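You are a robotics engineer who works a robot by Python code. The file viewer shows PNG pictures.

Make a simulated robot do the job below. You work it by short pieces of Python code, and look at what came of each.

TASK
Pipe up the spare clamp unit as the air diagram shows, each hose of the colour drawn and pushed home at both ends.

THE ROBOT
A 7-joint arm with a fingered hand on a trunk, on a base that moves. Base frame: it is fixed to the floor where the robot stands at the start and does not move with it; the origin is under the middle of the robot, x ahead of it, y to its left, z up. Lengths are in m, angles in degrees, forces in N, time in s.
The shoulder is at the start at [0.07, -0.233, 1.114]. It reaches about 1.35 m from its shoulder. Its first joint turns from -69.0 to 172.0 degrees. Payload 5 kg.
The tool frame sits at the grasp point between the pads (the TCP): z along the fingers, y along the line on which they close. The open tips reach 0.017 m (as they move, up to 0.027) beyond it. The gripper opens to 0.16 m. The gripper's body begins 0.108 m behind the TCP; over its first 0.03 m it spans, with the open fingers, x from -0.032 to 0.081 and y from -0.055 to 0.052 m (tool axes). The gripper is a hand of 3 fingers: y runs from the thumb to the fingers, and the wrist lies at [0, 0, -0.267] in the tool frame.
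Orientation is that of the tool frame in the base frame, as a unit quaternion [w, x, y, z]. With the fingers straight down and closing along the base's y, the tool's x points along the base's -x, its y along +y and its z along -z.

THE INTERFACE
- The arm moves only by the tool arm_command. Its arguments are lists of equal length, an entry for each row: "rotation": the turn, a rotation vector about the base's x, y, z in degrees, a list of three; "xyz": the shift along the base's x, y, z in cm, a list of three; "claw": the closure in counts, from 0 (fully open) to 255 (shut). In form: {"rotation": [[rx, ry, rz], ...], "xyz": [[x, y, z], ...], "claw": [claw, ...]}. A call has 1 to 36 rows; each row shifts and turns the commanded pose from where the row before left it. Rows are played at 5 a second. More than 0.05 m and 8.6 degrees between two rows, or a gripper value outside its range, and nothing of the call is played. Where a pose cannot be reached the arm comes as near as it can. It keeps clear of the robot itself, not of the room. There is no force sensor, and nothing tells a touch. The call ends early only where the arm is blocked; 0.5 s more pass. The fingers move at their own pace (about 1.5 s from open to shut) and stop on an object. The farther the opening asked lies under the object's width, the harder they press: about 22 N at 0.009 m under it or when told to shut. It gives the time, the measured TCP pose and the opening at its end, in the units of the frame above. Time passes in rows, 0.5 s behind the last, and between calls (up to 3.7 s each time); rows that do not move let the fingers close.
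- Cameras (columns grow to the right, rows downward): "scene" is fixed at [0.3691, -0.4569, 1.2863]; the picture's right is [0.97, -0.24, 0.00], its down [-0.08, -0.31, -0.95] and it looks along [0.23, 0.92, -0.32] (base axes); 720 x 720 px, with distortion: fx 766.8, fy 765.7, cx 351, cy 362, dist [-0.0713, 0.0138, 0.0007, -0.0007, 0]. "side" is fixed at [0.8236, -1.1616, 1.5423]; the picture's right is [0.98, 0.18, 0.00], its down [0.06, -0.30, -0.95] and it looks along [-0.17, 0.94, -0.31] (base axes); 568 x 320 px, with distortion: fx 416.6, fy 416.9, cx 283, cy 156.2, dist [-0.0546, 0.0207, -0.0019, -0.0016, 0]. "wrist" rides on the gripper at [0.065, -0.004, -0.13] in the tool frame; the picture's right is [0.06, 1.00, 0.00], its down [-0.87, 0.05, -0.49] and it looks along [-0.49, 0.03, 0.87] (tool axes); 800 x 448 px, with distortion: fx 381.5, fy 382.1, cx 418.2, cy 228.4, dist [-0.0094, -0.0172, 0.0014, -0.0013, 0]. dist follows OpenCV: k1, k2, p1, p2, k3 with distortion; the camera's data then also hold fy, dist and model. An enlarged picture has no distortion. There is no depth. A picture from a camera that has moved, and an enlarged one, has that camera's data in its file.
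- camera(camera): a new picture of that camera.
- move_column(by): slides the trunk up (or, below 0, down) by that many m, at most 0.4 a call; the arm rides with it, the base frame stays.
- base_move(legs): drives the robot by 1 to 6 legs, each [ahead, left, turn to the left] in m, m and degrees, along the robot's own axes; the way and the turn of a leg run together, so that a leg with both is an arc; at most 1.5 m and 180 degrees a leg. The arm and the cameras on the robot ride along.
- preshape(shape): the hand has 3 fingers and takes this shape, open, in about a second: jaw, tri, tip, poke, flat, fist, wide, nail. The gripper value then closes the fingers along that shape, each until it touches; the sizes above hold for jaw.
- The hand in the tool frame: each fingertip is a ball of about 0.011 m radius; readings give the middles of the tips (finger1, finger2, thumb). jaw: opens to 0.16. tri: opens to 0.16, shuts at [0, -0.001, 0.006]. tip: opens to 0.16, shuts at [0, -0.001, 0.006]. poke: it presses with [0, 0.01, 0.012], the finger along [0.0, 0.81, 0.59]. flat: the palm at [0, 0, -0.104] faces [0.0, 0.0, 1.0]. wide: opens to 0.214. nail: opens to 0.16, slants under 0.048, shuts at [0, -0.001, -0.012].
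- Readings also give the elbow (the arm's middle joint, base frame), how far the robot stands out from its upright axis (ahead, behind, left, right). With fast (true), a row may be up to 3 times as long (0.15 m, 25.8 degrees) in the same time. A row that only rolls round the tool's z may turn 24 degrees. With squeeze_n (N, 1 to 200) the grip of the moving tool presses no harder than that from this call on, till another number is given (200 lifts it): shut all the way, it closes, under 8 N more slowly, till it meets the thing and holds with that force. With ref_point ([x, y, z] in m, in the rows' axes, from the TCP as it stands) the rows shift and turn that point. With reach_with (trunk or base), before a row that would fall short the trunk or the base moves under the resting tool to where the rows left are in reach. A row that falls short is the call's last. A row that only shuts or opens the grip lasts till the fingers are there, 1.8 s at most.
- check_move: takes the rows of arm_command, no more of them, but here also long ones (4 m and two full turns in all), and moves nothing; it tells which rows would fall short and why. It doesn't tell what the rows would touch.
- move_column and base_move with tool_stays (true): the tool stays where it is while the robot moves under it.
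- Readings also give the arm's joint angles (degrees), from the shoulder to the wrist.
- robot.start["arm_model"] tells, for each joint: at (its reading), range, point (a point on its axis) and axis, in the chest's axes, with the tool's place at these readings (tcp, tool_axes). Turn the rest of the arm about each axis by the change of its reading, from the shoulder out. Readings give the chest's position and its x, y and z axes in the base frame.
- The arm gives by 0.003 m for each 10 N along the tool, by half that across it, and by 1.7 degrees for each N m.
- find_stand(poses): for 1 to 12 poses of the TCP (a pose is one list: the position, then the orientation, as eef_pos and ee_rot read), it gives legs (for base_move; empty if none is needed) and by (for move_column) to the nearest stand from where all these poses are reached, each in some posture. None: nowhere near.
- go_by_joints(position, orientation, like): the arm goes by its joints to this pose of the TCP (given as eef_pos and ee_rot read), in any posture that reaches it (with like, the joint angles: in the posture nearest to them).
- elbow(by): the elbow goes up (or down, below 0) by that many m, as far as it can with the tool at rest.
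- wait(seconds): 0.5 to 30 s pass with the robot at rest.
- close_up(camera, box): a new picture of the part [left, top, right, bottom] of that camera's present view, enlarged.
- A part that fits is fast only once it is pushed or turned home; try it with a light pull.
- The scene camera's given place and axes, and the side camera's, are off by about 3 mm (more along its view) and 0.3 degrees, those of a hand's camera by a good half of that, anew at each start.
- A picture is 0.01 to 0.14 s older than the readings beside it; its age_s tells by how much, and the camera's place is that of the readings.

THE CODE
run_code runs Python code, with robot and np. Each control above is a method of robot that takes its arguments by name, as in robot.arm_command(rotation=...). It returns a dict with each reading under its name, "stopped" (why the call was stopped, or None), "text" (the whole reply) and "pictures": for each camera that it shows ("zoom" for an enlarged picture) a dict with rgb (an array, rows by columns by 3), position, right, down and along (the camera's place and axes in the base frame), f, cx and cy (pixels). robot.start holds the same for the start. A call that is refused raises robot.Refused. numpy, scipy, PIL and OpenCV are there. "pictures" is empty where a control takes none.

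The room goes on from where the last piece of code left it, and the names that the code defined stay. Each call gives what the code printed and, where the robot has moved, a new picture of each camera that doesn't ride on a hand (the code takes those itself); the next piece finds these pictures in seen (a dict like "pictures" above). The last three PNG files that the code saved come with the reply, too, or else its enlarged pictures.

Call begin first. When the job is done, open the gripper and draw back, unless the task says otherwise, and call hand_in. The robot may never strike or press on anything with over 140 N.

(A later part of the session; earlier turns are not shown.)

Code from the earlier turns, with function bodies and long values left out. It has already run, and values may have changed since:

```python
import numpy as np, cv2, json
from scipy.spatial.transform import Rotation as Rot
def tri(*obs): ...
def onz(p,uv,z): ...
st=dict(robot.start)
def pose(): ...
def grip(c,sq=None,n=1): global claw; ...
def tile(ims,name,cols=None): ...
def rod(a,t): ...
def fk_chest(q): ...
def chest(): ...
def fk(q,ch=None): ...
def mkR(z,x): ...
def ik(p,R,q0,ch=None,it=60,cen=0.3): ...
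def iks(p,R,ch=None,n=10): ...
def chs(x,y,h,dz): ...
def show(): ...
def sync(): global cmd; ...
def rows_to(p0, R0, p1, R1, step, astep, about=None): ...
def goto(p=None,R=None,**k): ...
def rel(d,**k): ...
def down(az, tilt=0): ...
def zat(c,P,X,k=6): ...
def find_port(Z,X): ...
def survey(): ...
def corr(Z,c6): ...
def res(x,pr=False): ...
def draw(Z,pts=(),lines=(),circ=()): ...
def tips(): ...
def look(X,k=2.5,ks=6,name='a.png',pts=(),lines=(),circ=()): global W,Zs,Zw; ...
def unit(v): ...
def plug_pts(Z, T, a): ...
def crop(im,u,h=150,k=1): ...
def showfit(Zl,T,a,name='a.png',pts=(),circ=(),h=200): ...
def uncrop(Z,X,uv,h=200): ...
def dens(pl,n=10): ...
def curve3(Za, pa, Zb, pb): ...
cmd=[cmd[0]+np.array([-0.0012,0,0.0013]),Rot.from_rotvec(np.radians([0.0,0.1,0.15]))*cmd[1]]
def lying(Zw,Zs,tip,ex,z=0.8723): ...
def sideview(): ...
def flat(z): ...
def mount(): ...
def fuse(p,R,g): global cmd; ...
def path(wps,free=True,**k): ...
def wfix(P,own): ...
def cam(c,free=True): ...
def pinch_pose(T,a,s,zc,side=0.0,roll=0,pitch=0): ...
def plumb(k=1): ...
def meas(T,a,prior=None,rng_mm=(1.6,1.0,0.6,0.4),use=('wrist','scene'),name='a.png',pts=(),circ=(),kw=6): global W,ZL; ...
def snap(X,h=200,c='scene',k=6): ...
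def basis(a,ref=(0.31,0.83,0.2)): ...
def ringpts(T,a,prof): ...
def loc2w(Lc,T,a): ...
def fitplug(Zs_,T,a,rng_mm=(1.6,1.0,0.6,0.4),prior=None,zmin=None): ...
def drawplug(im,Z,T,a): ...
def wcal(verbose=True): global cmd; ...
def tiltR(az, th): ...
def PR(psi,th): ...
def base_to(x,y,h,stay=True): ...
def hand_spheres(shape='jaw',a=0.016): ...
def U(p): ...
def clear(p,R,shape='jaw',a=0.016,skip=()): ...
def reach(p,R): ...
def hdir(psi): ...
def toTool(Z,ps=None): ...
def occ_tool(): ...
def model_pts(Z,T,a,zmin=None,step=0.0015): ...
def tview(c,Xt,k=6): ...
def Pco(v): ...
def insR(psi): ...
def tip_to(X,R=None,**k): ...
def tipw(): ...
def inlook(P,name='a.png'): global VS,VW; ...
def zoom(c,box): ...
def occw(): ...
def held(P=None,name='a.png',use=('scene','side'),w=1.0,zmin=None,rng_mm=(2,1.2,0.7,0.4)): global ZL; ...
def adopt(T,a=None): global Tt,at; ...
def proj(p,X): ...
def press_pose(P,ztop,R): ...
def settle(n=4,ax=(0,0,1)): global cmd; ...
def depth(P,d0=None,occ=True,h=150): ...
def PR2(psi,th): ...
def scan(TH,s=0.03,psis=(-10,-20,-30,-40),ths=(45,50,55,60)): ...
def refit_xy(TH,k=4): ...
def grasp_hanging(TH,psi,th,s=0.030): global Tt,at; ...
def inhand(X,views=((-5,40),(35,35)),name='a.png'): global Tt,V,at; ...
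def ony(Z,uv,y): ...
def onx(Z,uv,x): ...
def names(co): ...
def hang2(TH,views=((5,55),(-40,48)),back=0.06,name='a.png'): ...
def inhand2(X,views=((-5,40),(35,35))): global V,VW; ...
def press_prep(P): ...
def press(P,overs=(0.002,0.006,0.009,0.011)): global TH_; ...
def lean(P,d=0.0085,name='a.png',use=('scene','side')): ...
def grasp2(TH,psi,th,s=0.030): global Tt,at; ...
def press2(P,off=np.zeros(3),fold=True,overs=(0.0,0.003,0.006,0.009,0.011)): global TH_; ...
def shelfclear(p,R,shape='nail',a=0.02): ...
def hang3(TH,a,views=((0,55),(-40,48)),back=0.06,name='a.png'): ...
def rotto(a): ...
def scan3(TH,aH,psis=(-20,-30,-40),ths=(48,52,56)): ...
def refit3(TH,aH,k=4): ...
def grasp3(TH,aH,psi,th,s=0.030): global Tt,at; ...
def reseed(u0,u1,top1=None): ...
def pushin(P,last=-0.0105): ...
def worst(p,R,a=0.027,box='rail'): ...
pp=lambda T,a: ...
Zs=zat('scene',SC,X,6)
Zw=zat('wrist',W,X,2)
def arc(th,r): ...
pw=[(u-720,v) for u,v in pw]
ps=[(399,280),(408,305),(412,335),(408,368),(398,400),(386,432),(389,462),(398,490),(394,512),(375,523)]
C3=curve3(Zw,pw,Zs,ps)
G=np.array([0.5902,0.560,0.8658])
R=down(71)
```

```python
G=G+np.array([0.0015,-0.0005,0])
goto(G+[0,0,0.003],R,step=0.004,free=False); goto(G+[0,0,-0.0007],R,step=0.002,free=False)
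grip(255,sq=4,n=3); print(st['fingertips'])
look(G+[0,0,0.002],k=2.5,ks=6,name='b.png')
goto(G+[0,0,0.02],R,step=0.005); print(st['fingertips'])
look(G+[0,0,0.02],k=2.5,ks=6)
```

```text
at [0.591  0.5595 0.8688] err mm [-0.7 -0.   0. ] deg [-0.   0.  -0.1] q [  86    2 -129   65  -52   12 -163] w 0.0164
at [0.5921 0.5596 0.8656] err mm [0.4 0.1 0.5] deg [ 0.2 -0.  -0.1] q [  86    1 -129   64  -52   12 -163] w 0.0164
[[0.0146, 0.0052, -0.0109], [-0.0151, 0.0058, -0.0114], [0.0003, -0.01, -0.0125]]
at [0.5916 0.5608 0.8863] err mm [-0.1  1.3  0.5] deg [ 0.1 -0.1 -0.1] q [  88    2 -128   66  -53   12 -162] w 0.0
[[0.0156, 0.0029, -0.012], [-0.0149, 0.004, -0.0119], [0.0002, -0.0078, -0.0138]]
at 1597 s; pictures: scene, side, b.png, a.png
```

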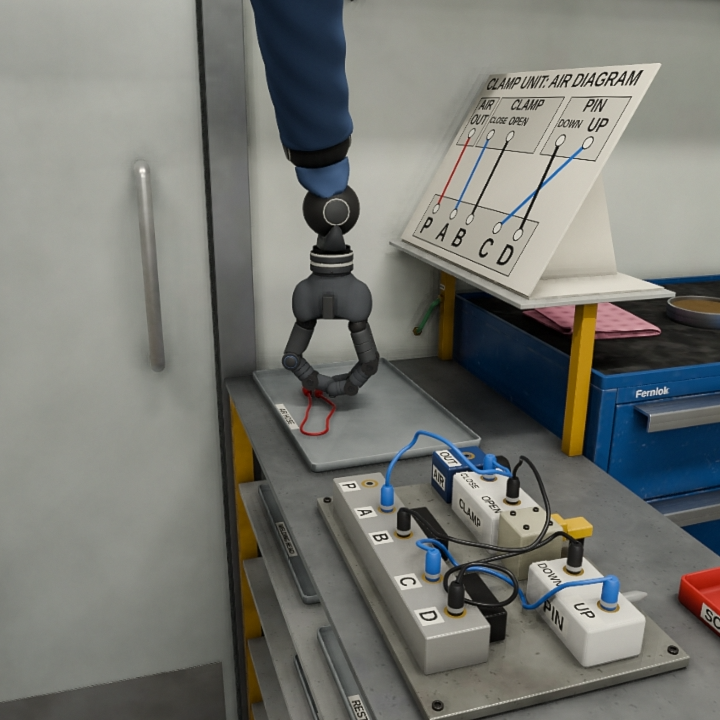

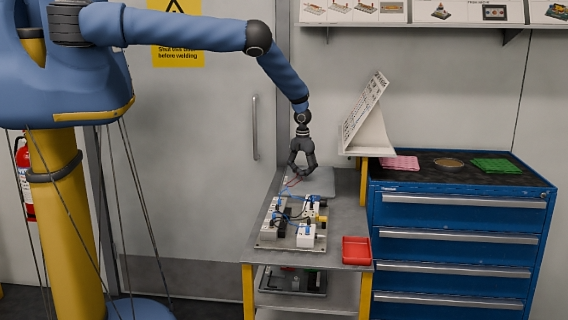

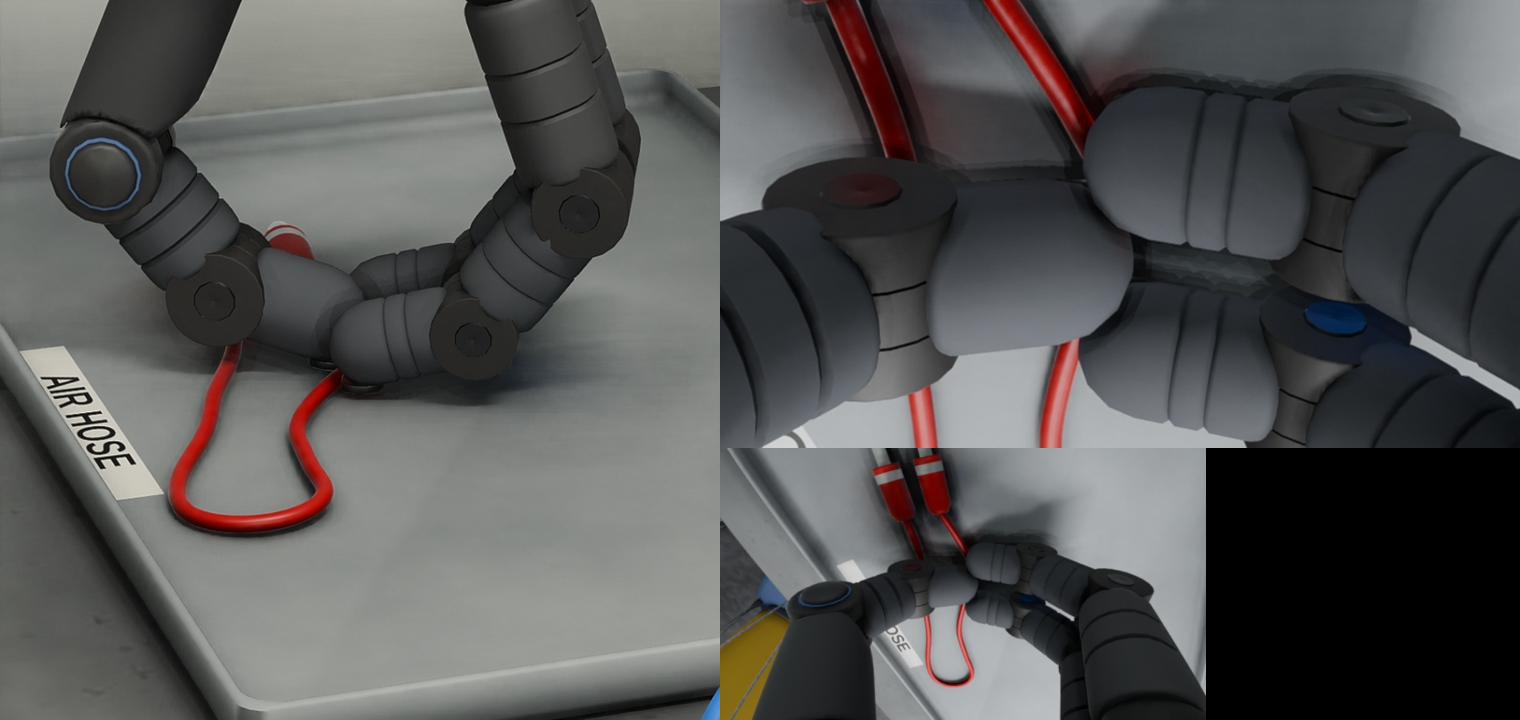

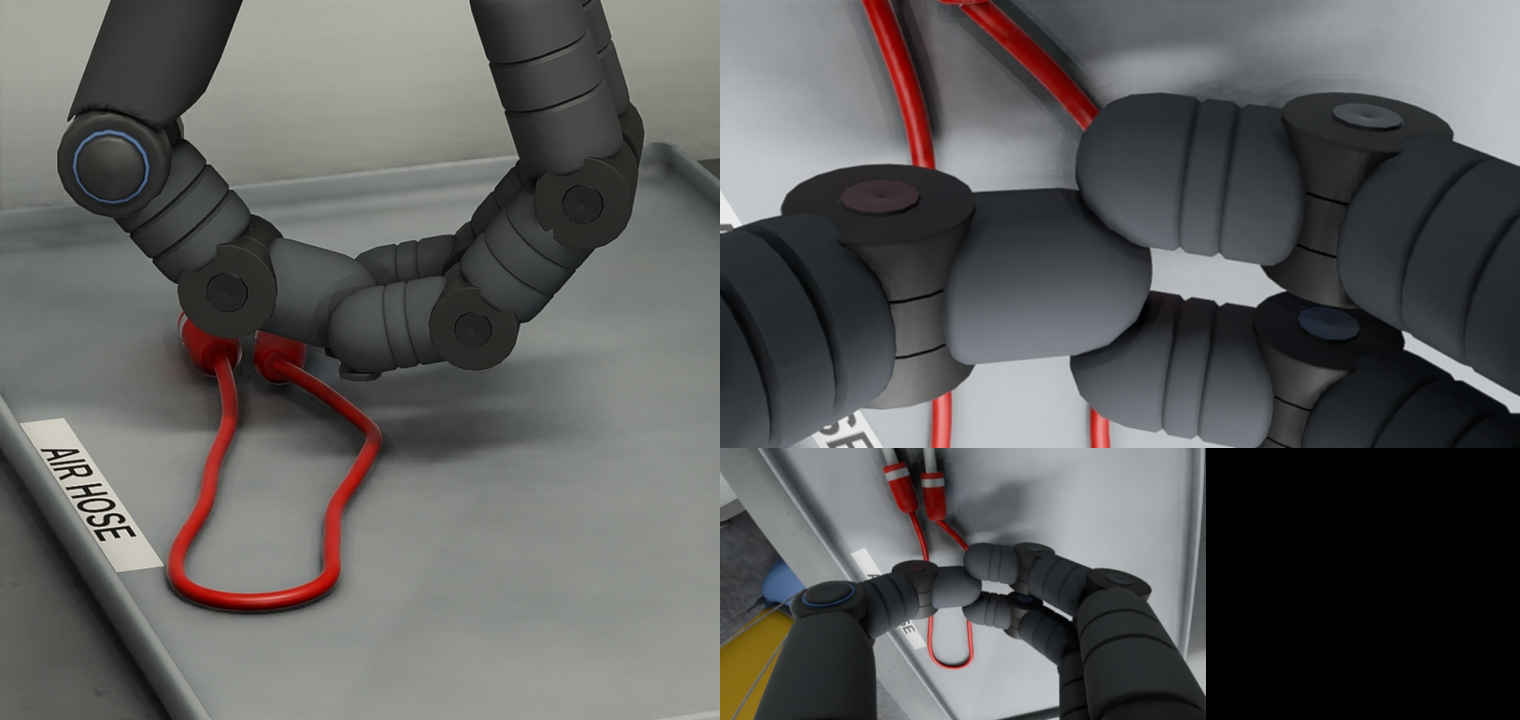

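```python
grip(215)
goto([0.585,0.565,0.95],step=0.012)
print(reach(np.array([0.595,0.56,0.866]),down(-109)),reach(np.array([0.64,0.56,0.866]),down(-109)))
goto([0.585,0.56,0.96],down(0),step=0.012,astep=8); goto([0.585,0.58,0.95],down(-90),step=0.012,astep=8); settle(2)
look(np.array([0.58,0.56,0.868]),k=1.2,ks=6)
```

```text
at [0.5856 0.5641 0.9503] err mm [ 0.6 -0.9  0.3] deg [ 0.  -0.1 -0. ] q [  92    3 -126   71  -56   13 -160] w 0.0248
True True
at [0.5856 0.5601 0.9598] err mm [ 0.6  0.1 -0.2] deg [0.2 0.3 0. ] q [  86    8 -111   70  -68    3  -96] w 0.0248
at [0.5861 0.5818 0.9491] err mm [ 1.1  1.8 -0.9] deg [ 0.1  0.4 -0.2] q [  80    6 -101   64  -74   -4  -12] w 0.0247
settle [ 1.  -0.9  0.4] sd [0.4 0.4 0.4]
at 1607 s; pictures: scene, side, a.png
```

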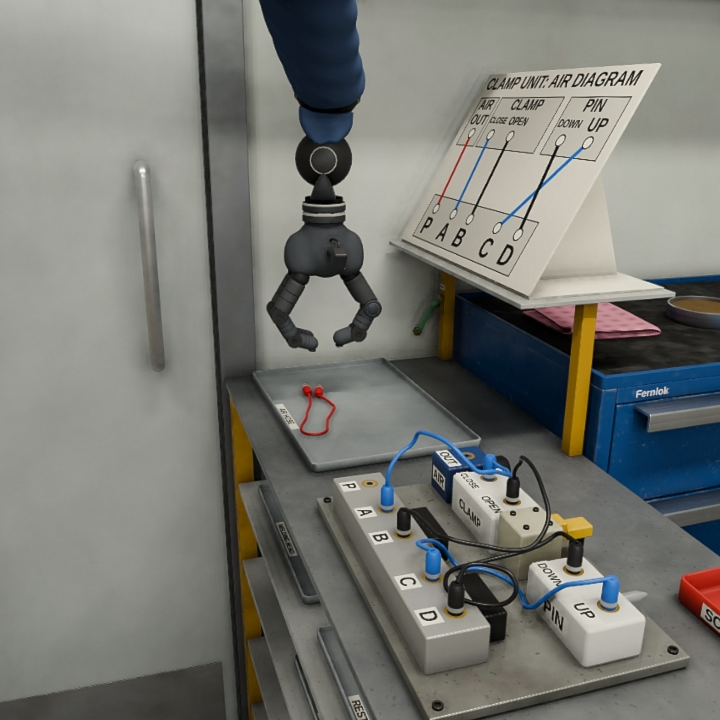

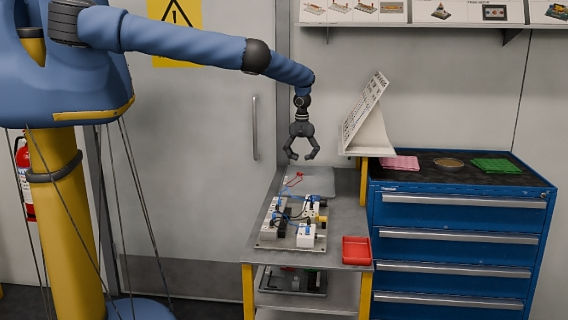

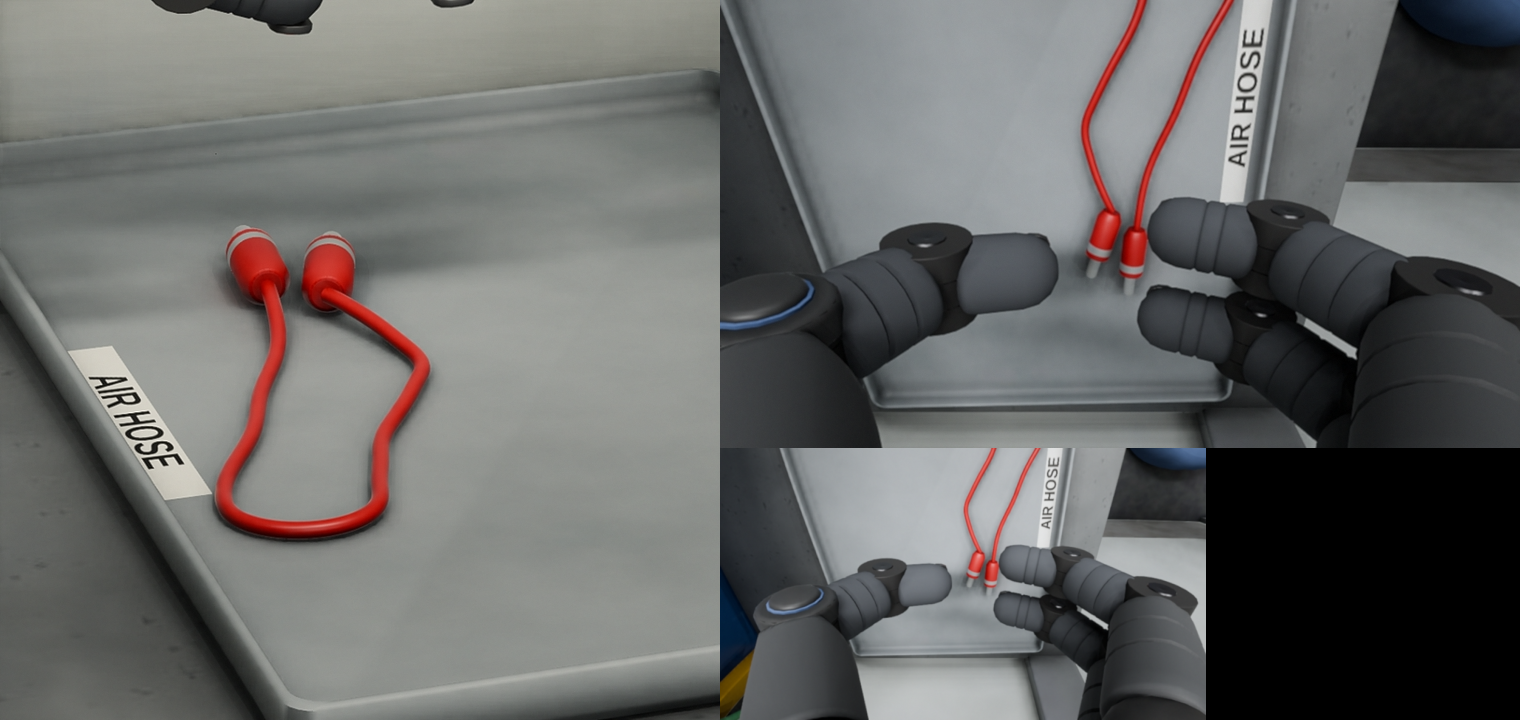

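```python
for L in ([(1141,5),(1120,50),(1098,92),(1085,130),(1092,168),(1111,208)],[(1228,3),(1200,60),(1176,120),(1152,165),(1143,195),(1138,226)]):
    print([np.round(onz(Zw,(u-720,v),0.868)[:2],4).tolist() for u,v in L])
print([np.round(onz(Zw,(u-720,v),0.872)[:2],4).tolist() for u,v in [(1111,210),(1091,277),(1138,228),(1129,294)]])
print(tri((Zw,(1111-720,210)),(Zs,(328,294))),tri((Zw,(1138-720,228)),(Zs,(268,284))))
```

```text
[[0.574, 0.5062], [0.5812, 0.5231], [0.5896, 0.5404], [0.5946, 0.5572], [0.5904, 0.5749], [0.5796, 0.5948]]
[[0.5384, 0.5032], [0.5462, 0.5247], [0.5529, 0.5501], [0.5614, 0.5716], [0.5641, 0.5869], [0.5648, 0.6038]]
[[0.5798, 0.5944], [0.5877, 0.6336], [0.5652, 0.6032], [0.566, 0.6432]]
(array([0.5796, 0.5943, 0.8723]), array([0.0002, 0.0002])) (array([0.5656, 0.6026, 0.8732]), array([0.0002, 0.0002]))
at 1607 s; pictures: none, as the robot has not moved
```

```python
G=np.array([0.5935,0.5575,0.8658]); R=down(-94)
grip(229)
goto(G+[0,0,0.02],R,step=0.012); goto(G+[0,0,0.008],R,step=0.005); settle(2)
goto(G+[0,0,0.002],R,step=0.004,free=False); goto(G+[0,0,-0.0005],R,step=0.002,free=False)
grip(240,sq=3,n=2); print(st['fingertips']); look(G+[0,0,0.002],k=2,ks=6,name='b.png')
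grip(247,sq=3,n=2); print(st['fingertips']); look(G+[0,0,0.002],k=2,ks=6)
```

```text
at [0.5927 0.5587 0.8842] err mm [-0.8  1.2 -1.6] deg [-0.1  0.1  0. ] q [  76    7 -102   61  -71   -6  -12] w 0.0155
at [0.5937 0.5583 0.8744] err mm [0.2 0.8 0.6] deg [-0.1  0.1  0. ] q [  75    7 -103   60  -70   -6  -12] w 0.0155
settle [-0.2  0.6  0.2] sd [0.3 0.2 0.7]
at [0.5942 0.5571 0.8682] err mm [ 0.7 -0.4  0.4] deg [-0.1  0.1  0. ] q [  75    6 -103   59  -70   -6  -13] w 0.0155
at [0.5929 0.5578 0.8656] err mm [-0.6  0.3  0.3] deg [-0.1  0.1  0. ] q [  75    6 -103   59  -70   -6  -13] w 0.0155
[[0.0155, 0.0148, -0.0118], [-0.0145, 0.0148, -0.0119], [0.0002, -0.0162, -0.0134]]
[[0.0153, 0.0126, -0.0123], [-0.015, 0.013, -0.0123], [0.0002, -0.013, -0.0139]]
at 1617 s; pictures: scene, side, b.png, a.png
```

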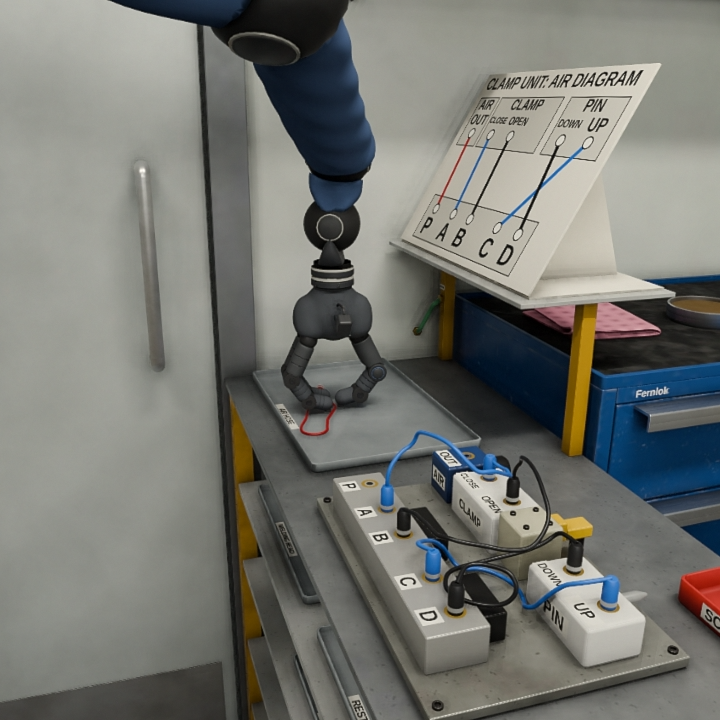

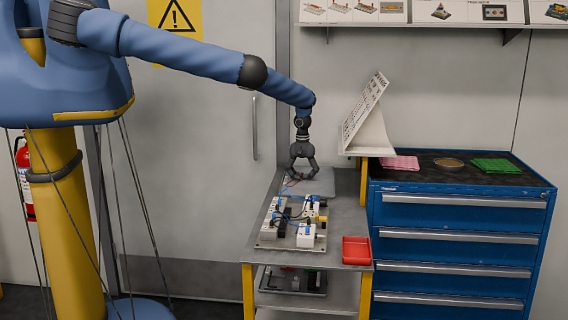

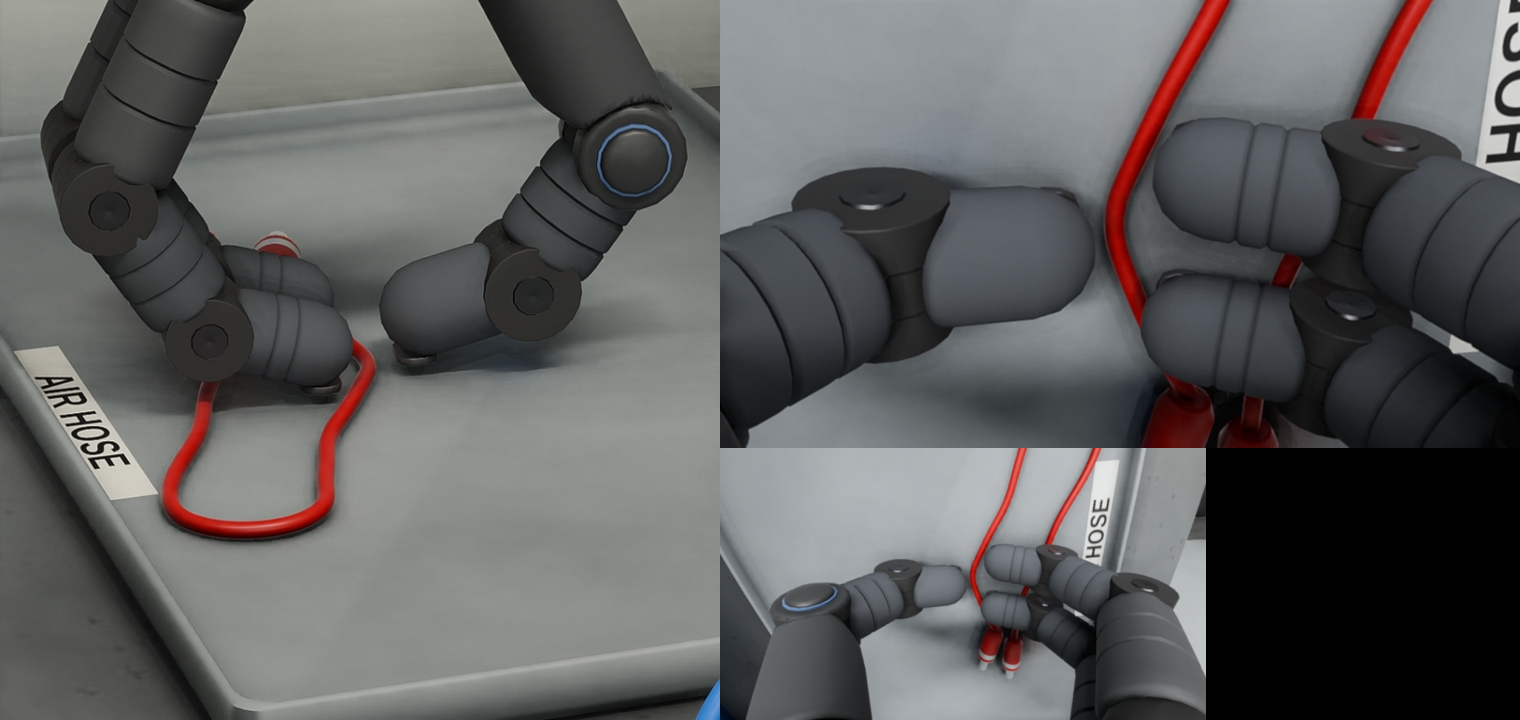

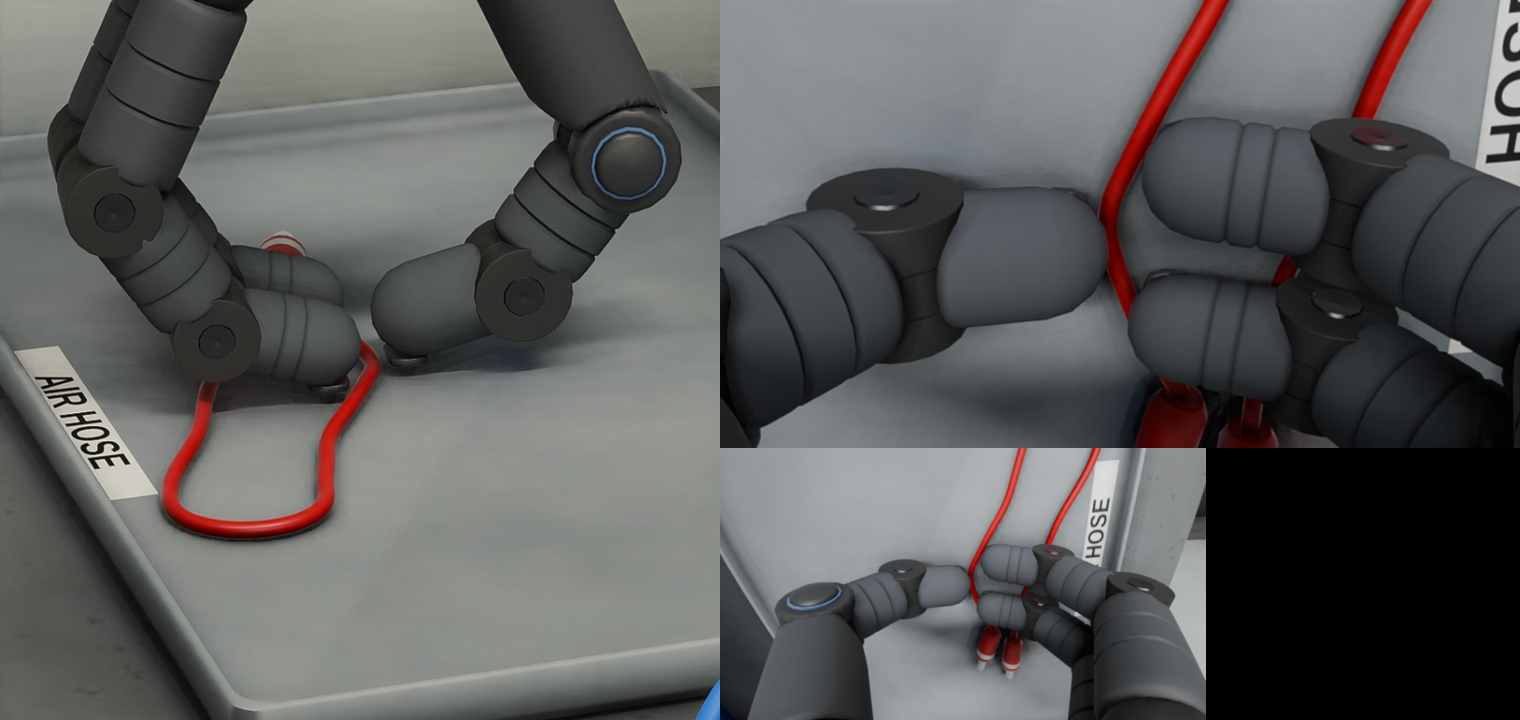

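```python
for dz in (-0.0015,-0.0025,-0.0035):
    goto(G+[0,0,dz],R,step=0.002,free=False); print(st['fingertips'])
look(G+[0,0,0.002],k=2,ks=6)
```

```text
at [0.5932 0.5578 0.8648] err mm [-0.3  0.3  0.5] deg [-0.1 -0.1  0. ] q [  74    6 -103   59  -70   -6  -13] w 0.0055
[[0.0153, 0.0126, -0.0123], [-0.015, 0.013, -0.0123], [0.0006, -0.0141, -0.0128]]
at [0.5937 0.5577 0.8645] err mm [0.2 0.2 1.2] deg [-0.1 -0.1  0. ] q [  74    6 -103   59  -70   -6  -13] w 0.0055
[[0.0153, 0.0126, -0.0123], [-0.015, 0.013, -0.0123], [0.0006, -0.0141, -0.0128]]
at [0.5931 0.5586 0.8626] err mm [-0.4  1.1  0.3] deg [-0.1 -0.1  0. ] q [  74    6 -103   59  -69   -6  -13] w 0.0055
[[0.0153, 0.0126, -0.0123], [-0.015, 0.013, -0.0123], [0.0006, -0.0141, -0.0128]]
at 1618 s; pictures: scene, side, a.png
```

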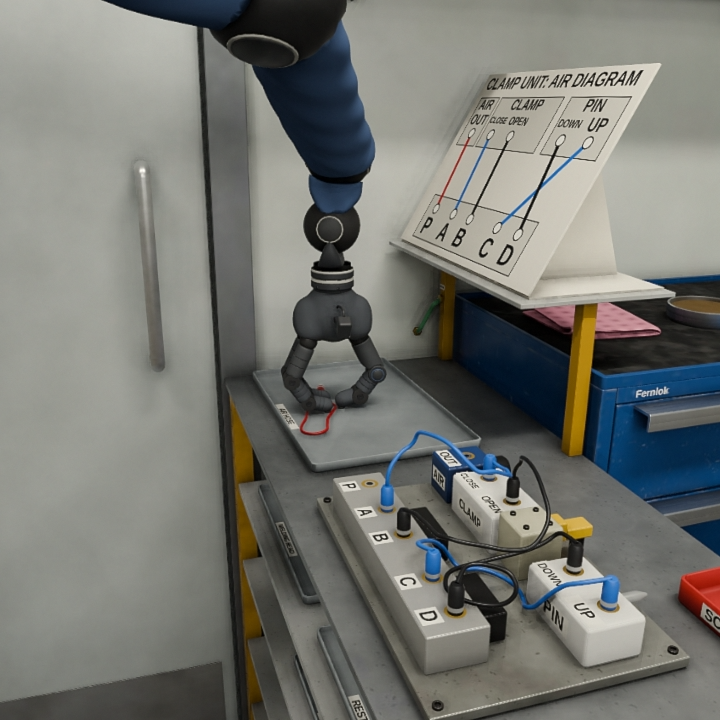

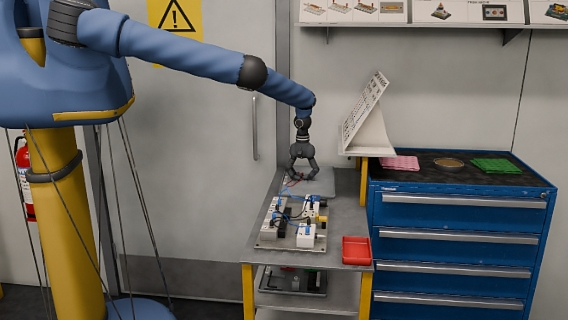

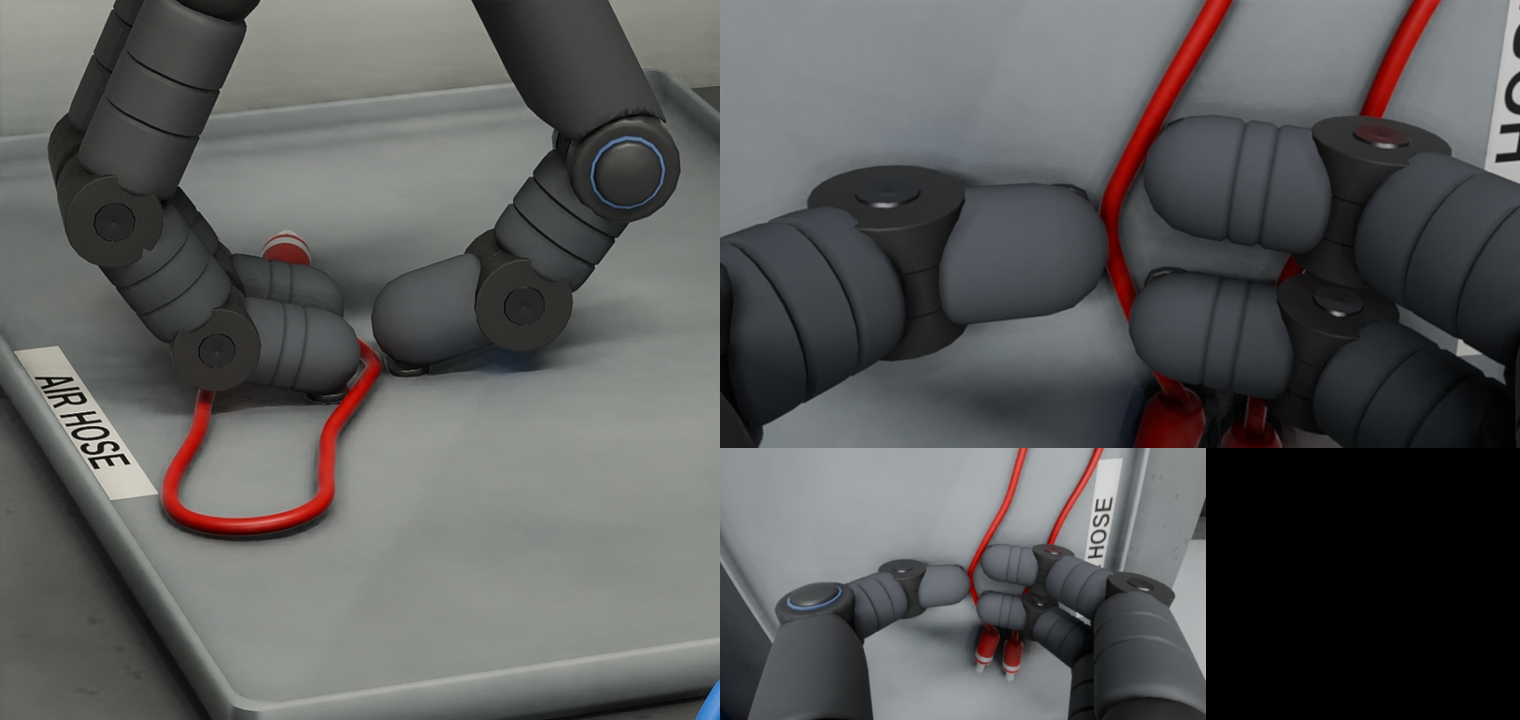

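```python
goto(G+[0,0,-0.0045],R,step=0.002,free=False)
grip(255,sq=3,n=3); print(st['fingertips'],pose()[0]-cmd[0])
look(G+[0,0,0.002],k=2,ks=6)
```

```text
at [0.5936 0.5586 0.8621] err mm [0.1 1.1 0.8] deg [0. 0. 0.] q [  74    6 -103   59  -69   -6  -13] w 0.0052
[[0.0148, 0.0061, -0.0106], [-0.0153, 0.0064, -0.0111], [0.0002, -0.01, -0.0129]] [ 0.0012 -0.0004  0.0025]
at 1620 s; pictures: scene, side, a.png
```

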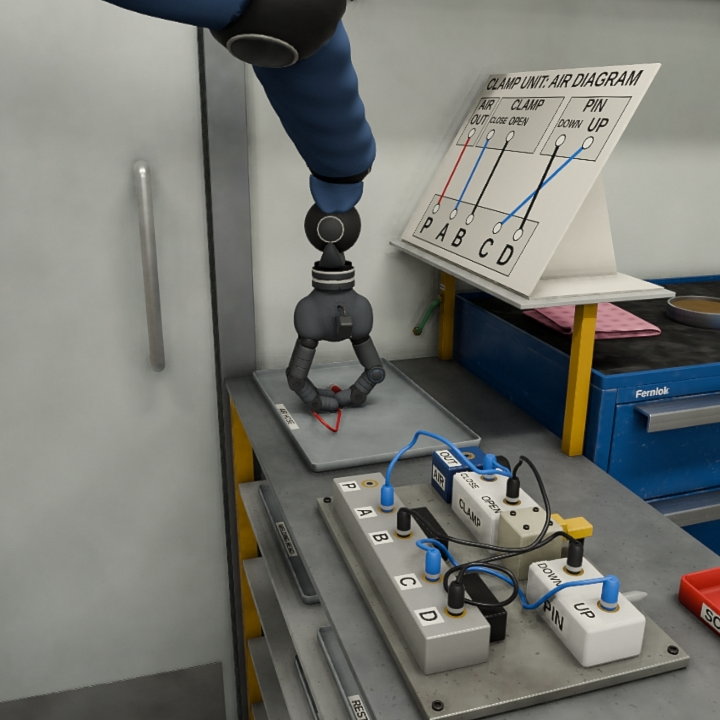

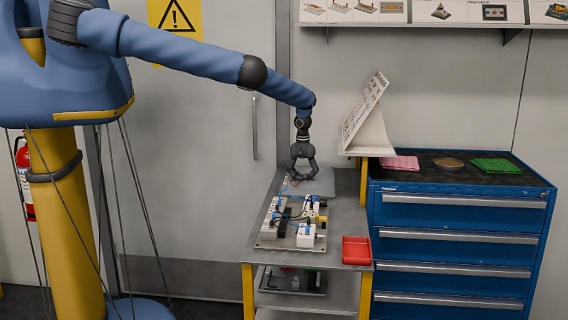

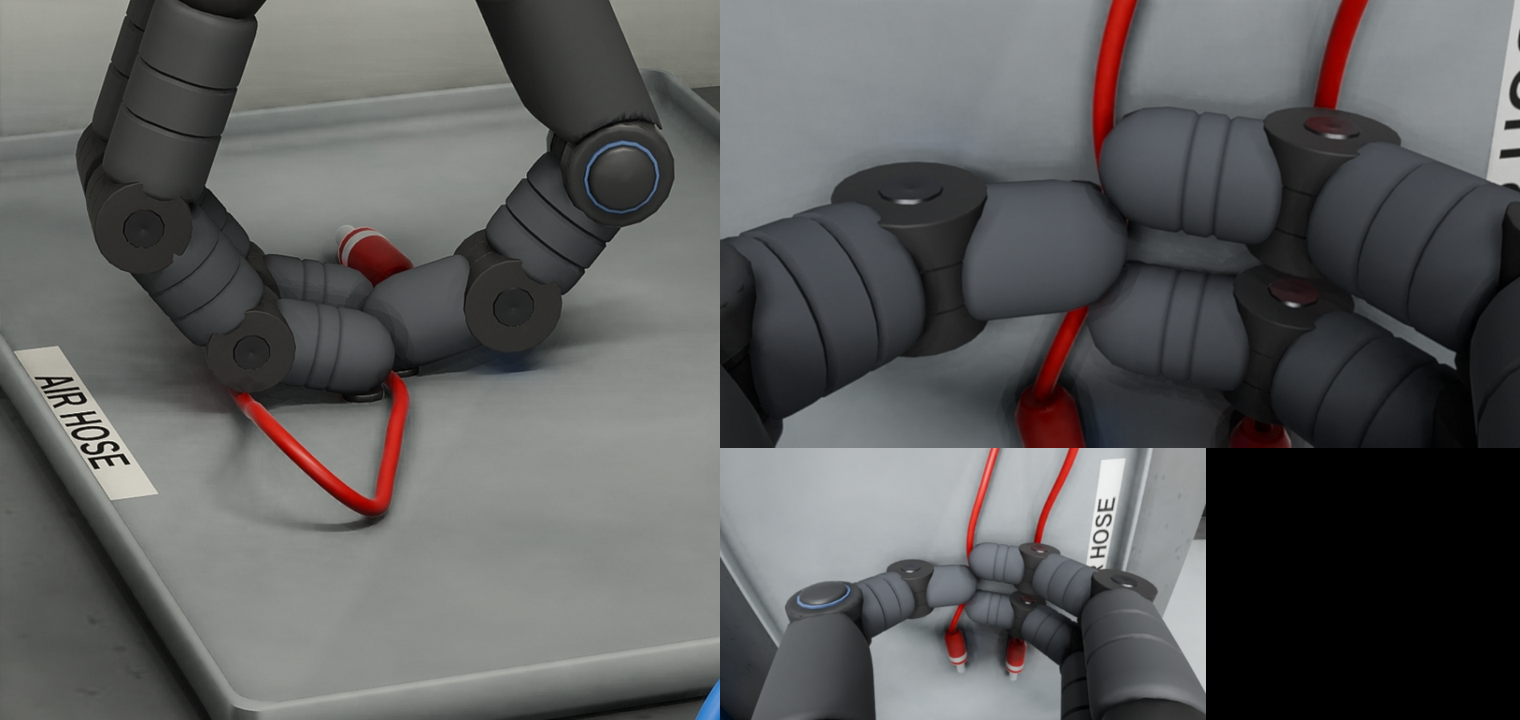

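```python
goto(G+[0,0,0.035],R,step=0.004); print(st['fingertips'])
look(G+[0,0,0.03],k=2,ks=6)
```

```text
at [0.594  0.5583 0.8995] err mm [ 0.5  0.8 -1.3] deg [-0.2 -0.1  0. ] q [  76    7 -102   62  -72   -6  -11] w 0.0
[[0.0148, 0.0061, -0.0106], [-0.0145, 0.0061, -0.0121], [-0.0008, -0.0089, -0.0133]]
at 1622 s; pictures: scene, side, a.png
```

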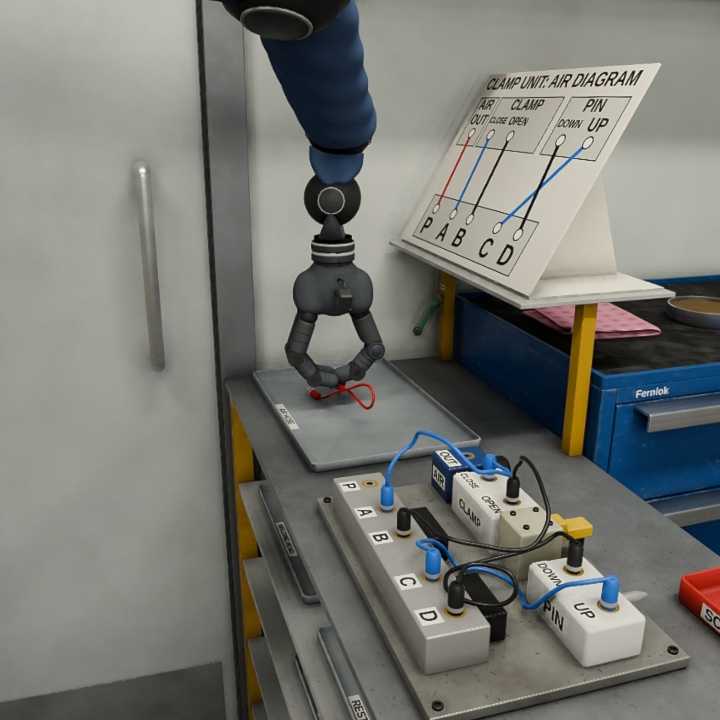

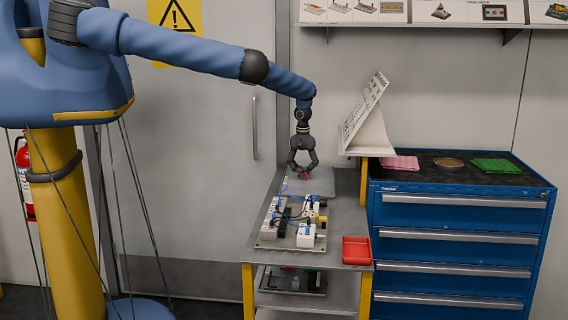

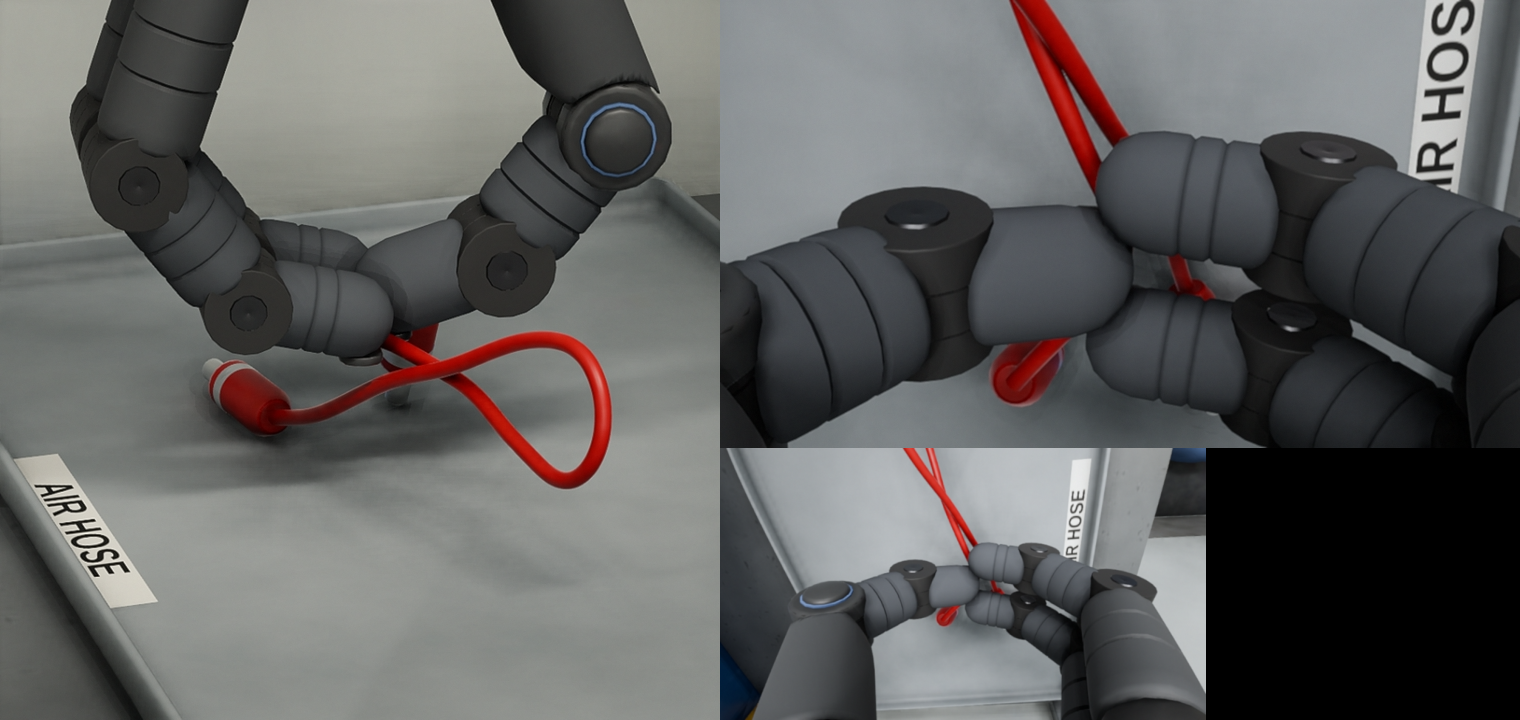

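```python
goto([0.595,0.55,0.96],R,step=0.006); look(cmd[0]-[0,0,0.04],k=1.3,ks=4,name='b.png')
goto([0.595,0.53,1.04],R,step=0.008); print(st['fingertips'])
look(cmd[0]-[0,0,0.08],k=1.3,ks=3)
```

```text
at [0.5952 0.55   0.9601] err mm [0.2 0.  0.1] deg [-0.2 -0.1  0. ] q [  82   10 -103   69  -74   -2   -7] w 0.0
at [0.5944 0.5304 1.0392] err mm [-0.6  0.4 -0.8] deg [-0.  -0.2  0. ] q [  93   12 -112   77  -70    7    0] w 0.0
[[0.0148, 0.0061, -0.0106], [-0.0145, 0.0061, -0.0121], [-0.0008, -0.0089, -0.0133]]
at 1627 s; pictures: scene, side, b.png, a.png
```

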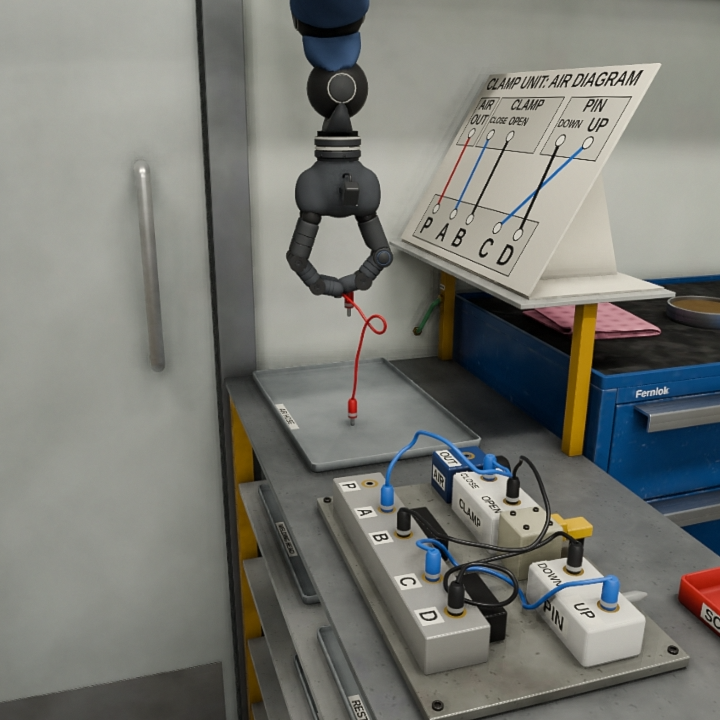

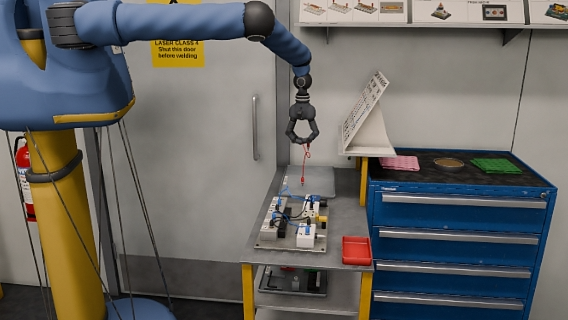

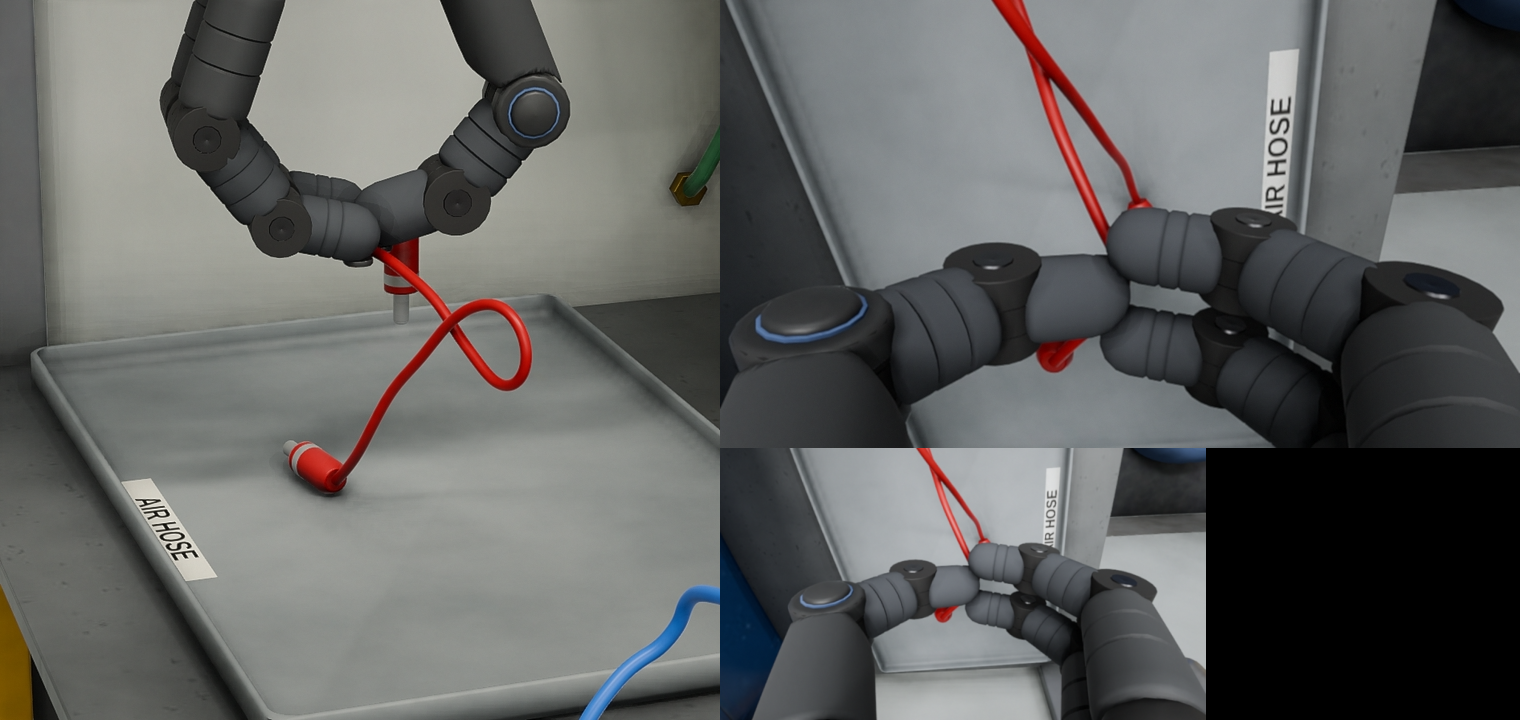

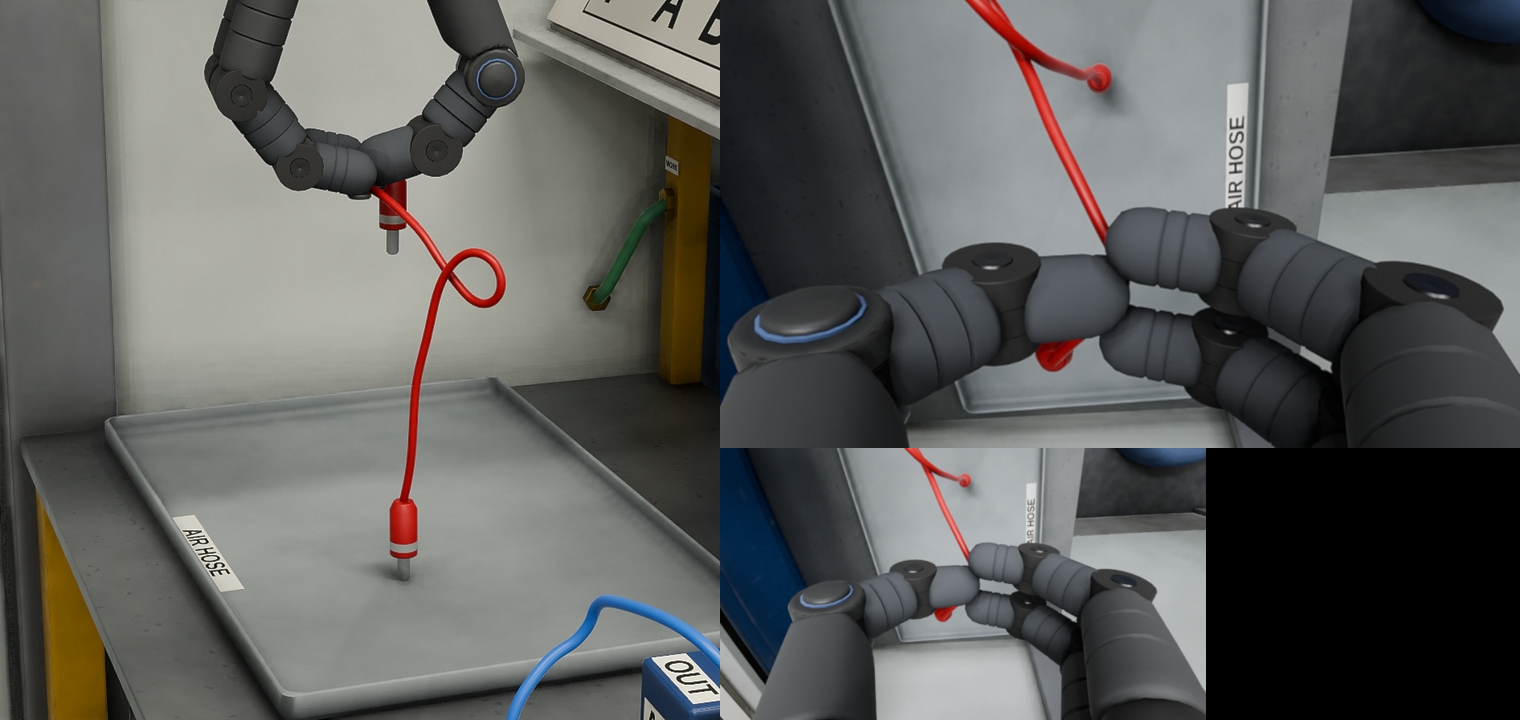

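```python
R0=down(-90); p=np.array([0.60,0.50,1.07])
for th in (30,50,70,80): print(th,reach(p,Rot.from_rotvec([0,-np.radians(th),0])*R0))
goto(p,R0,step=0.008)
goto(p,Rot.from_rotvec([0,-np.radians(40),0])*R0,astep=4); look(cmd[0]-[0,0,0.08],k=1.3,ks=3,name='b.png')
goto(p,Rot.from_rotvec([0,-np.radians(70),0])*R0,astep=4); look(cmd[0]-[0,0,0.08],k=1.3,ks=3)
```

```text
30 True
50 True
70 False
80 False
at [0.5992 0.5004 1.0718] err mm [-0.8  0.4  1.8] deg [0.5 0.2 0.2] q [  95   15 -111   82  -71    8   -4] w 0.0
at [0.6    0.4998 1.0695] err mm [ 0.  -0.2 -0.5] deg [ 0.  -0.3  0.2] q [  98    8 -122  100  -74  -35   24] w 0.0
at [0.6017 0.5009 1.0702] err mm [1.7 0.9 0.2] deg [ 0.4  2.7 -0. ] q [ 100  -15 -147   98  -85  -44   62] w 0.0
at 1634 s; pictures: scene, side, b.png, a.png
```

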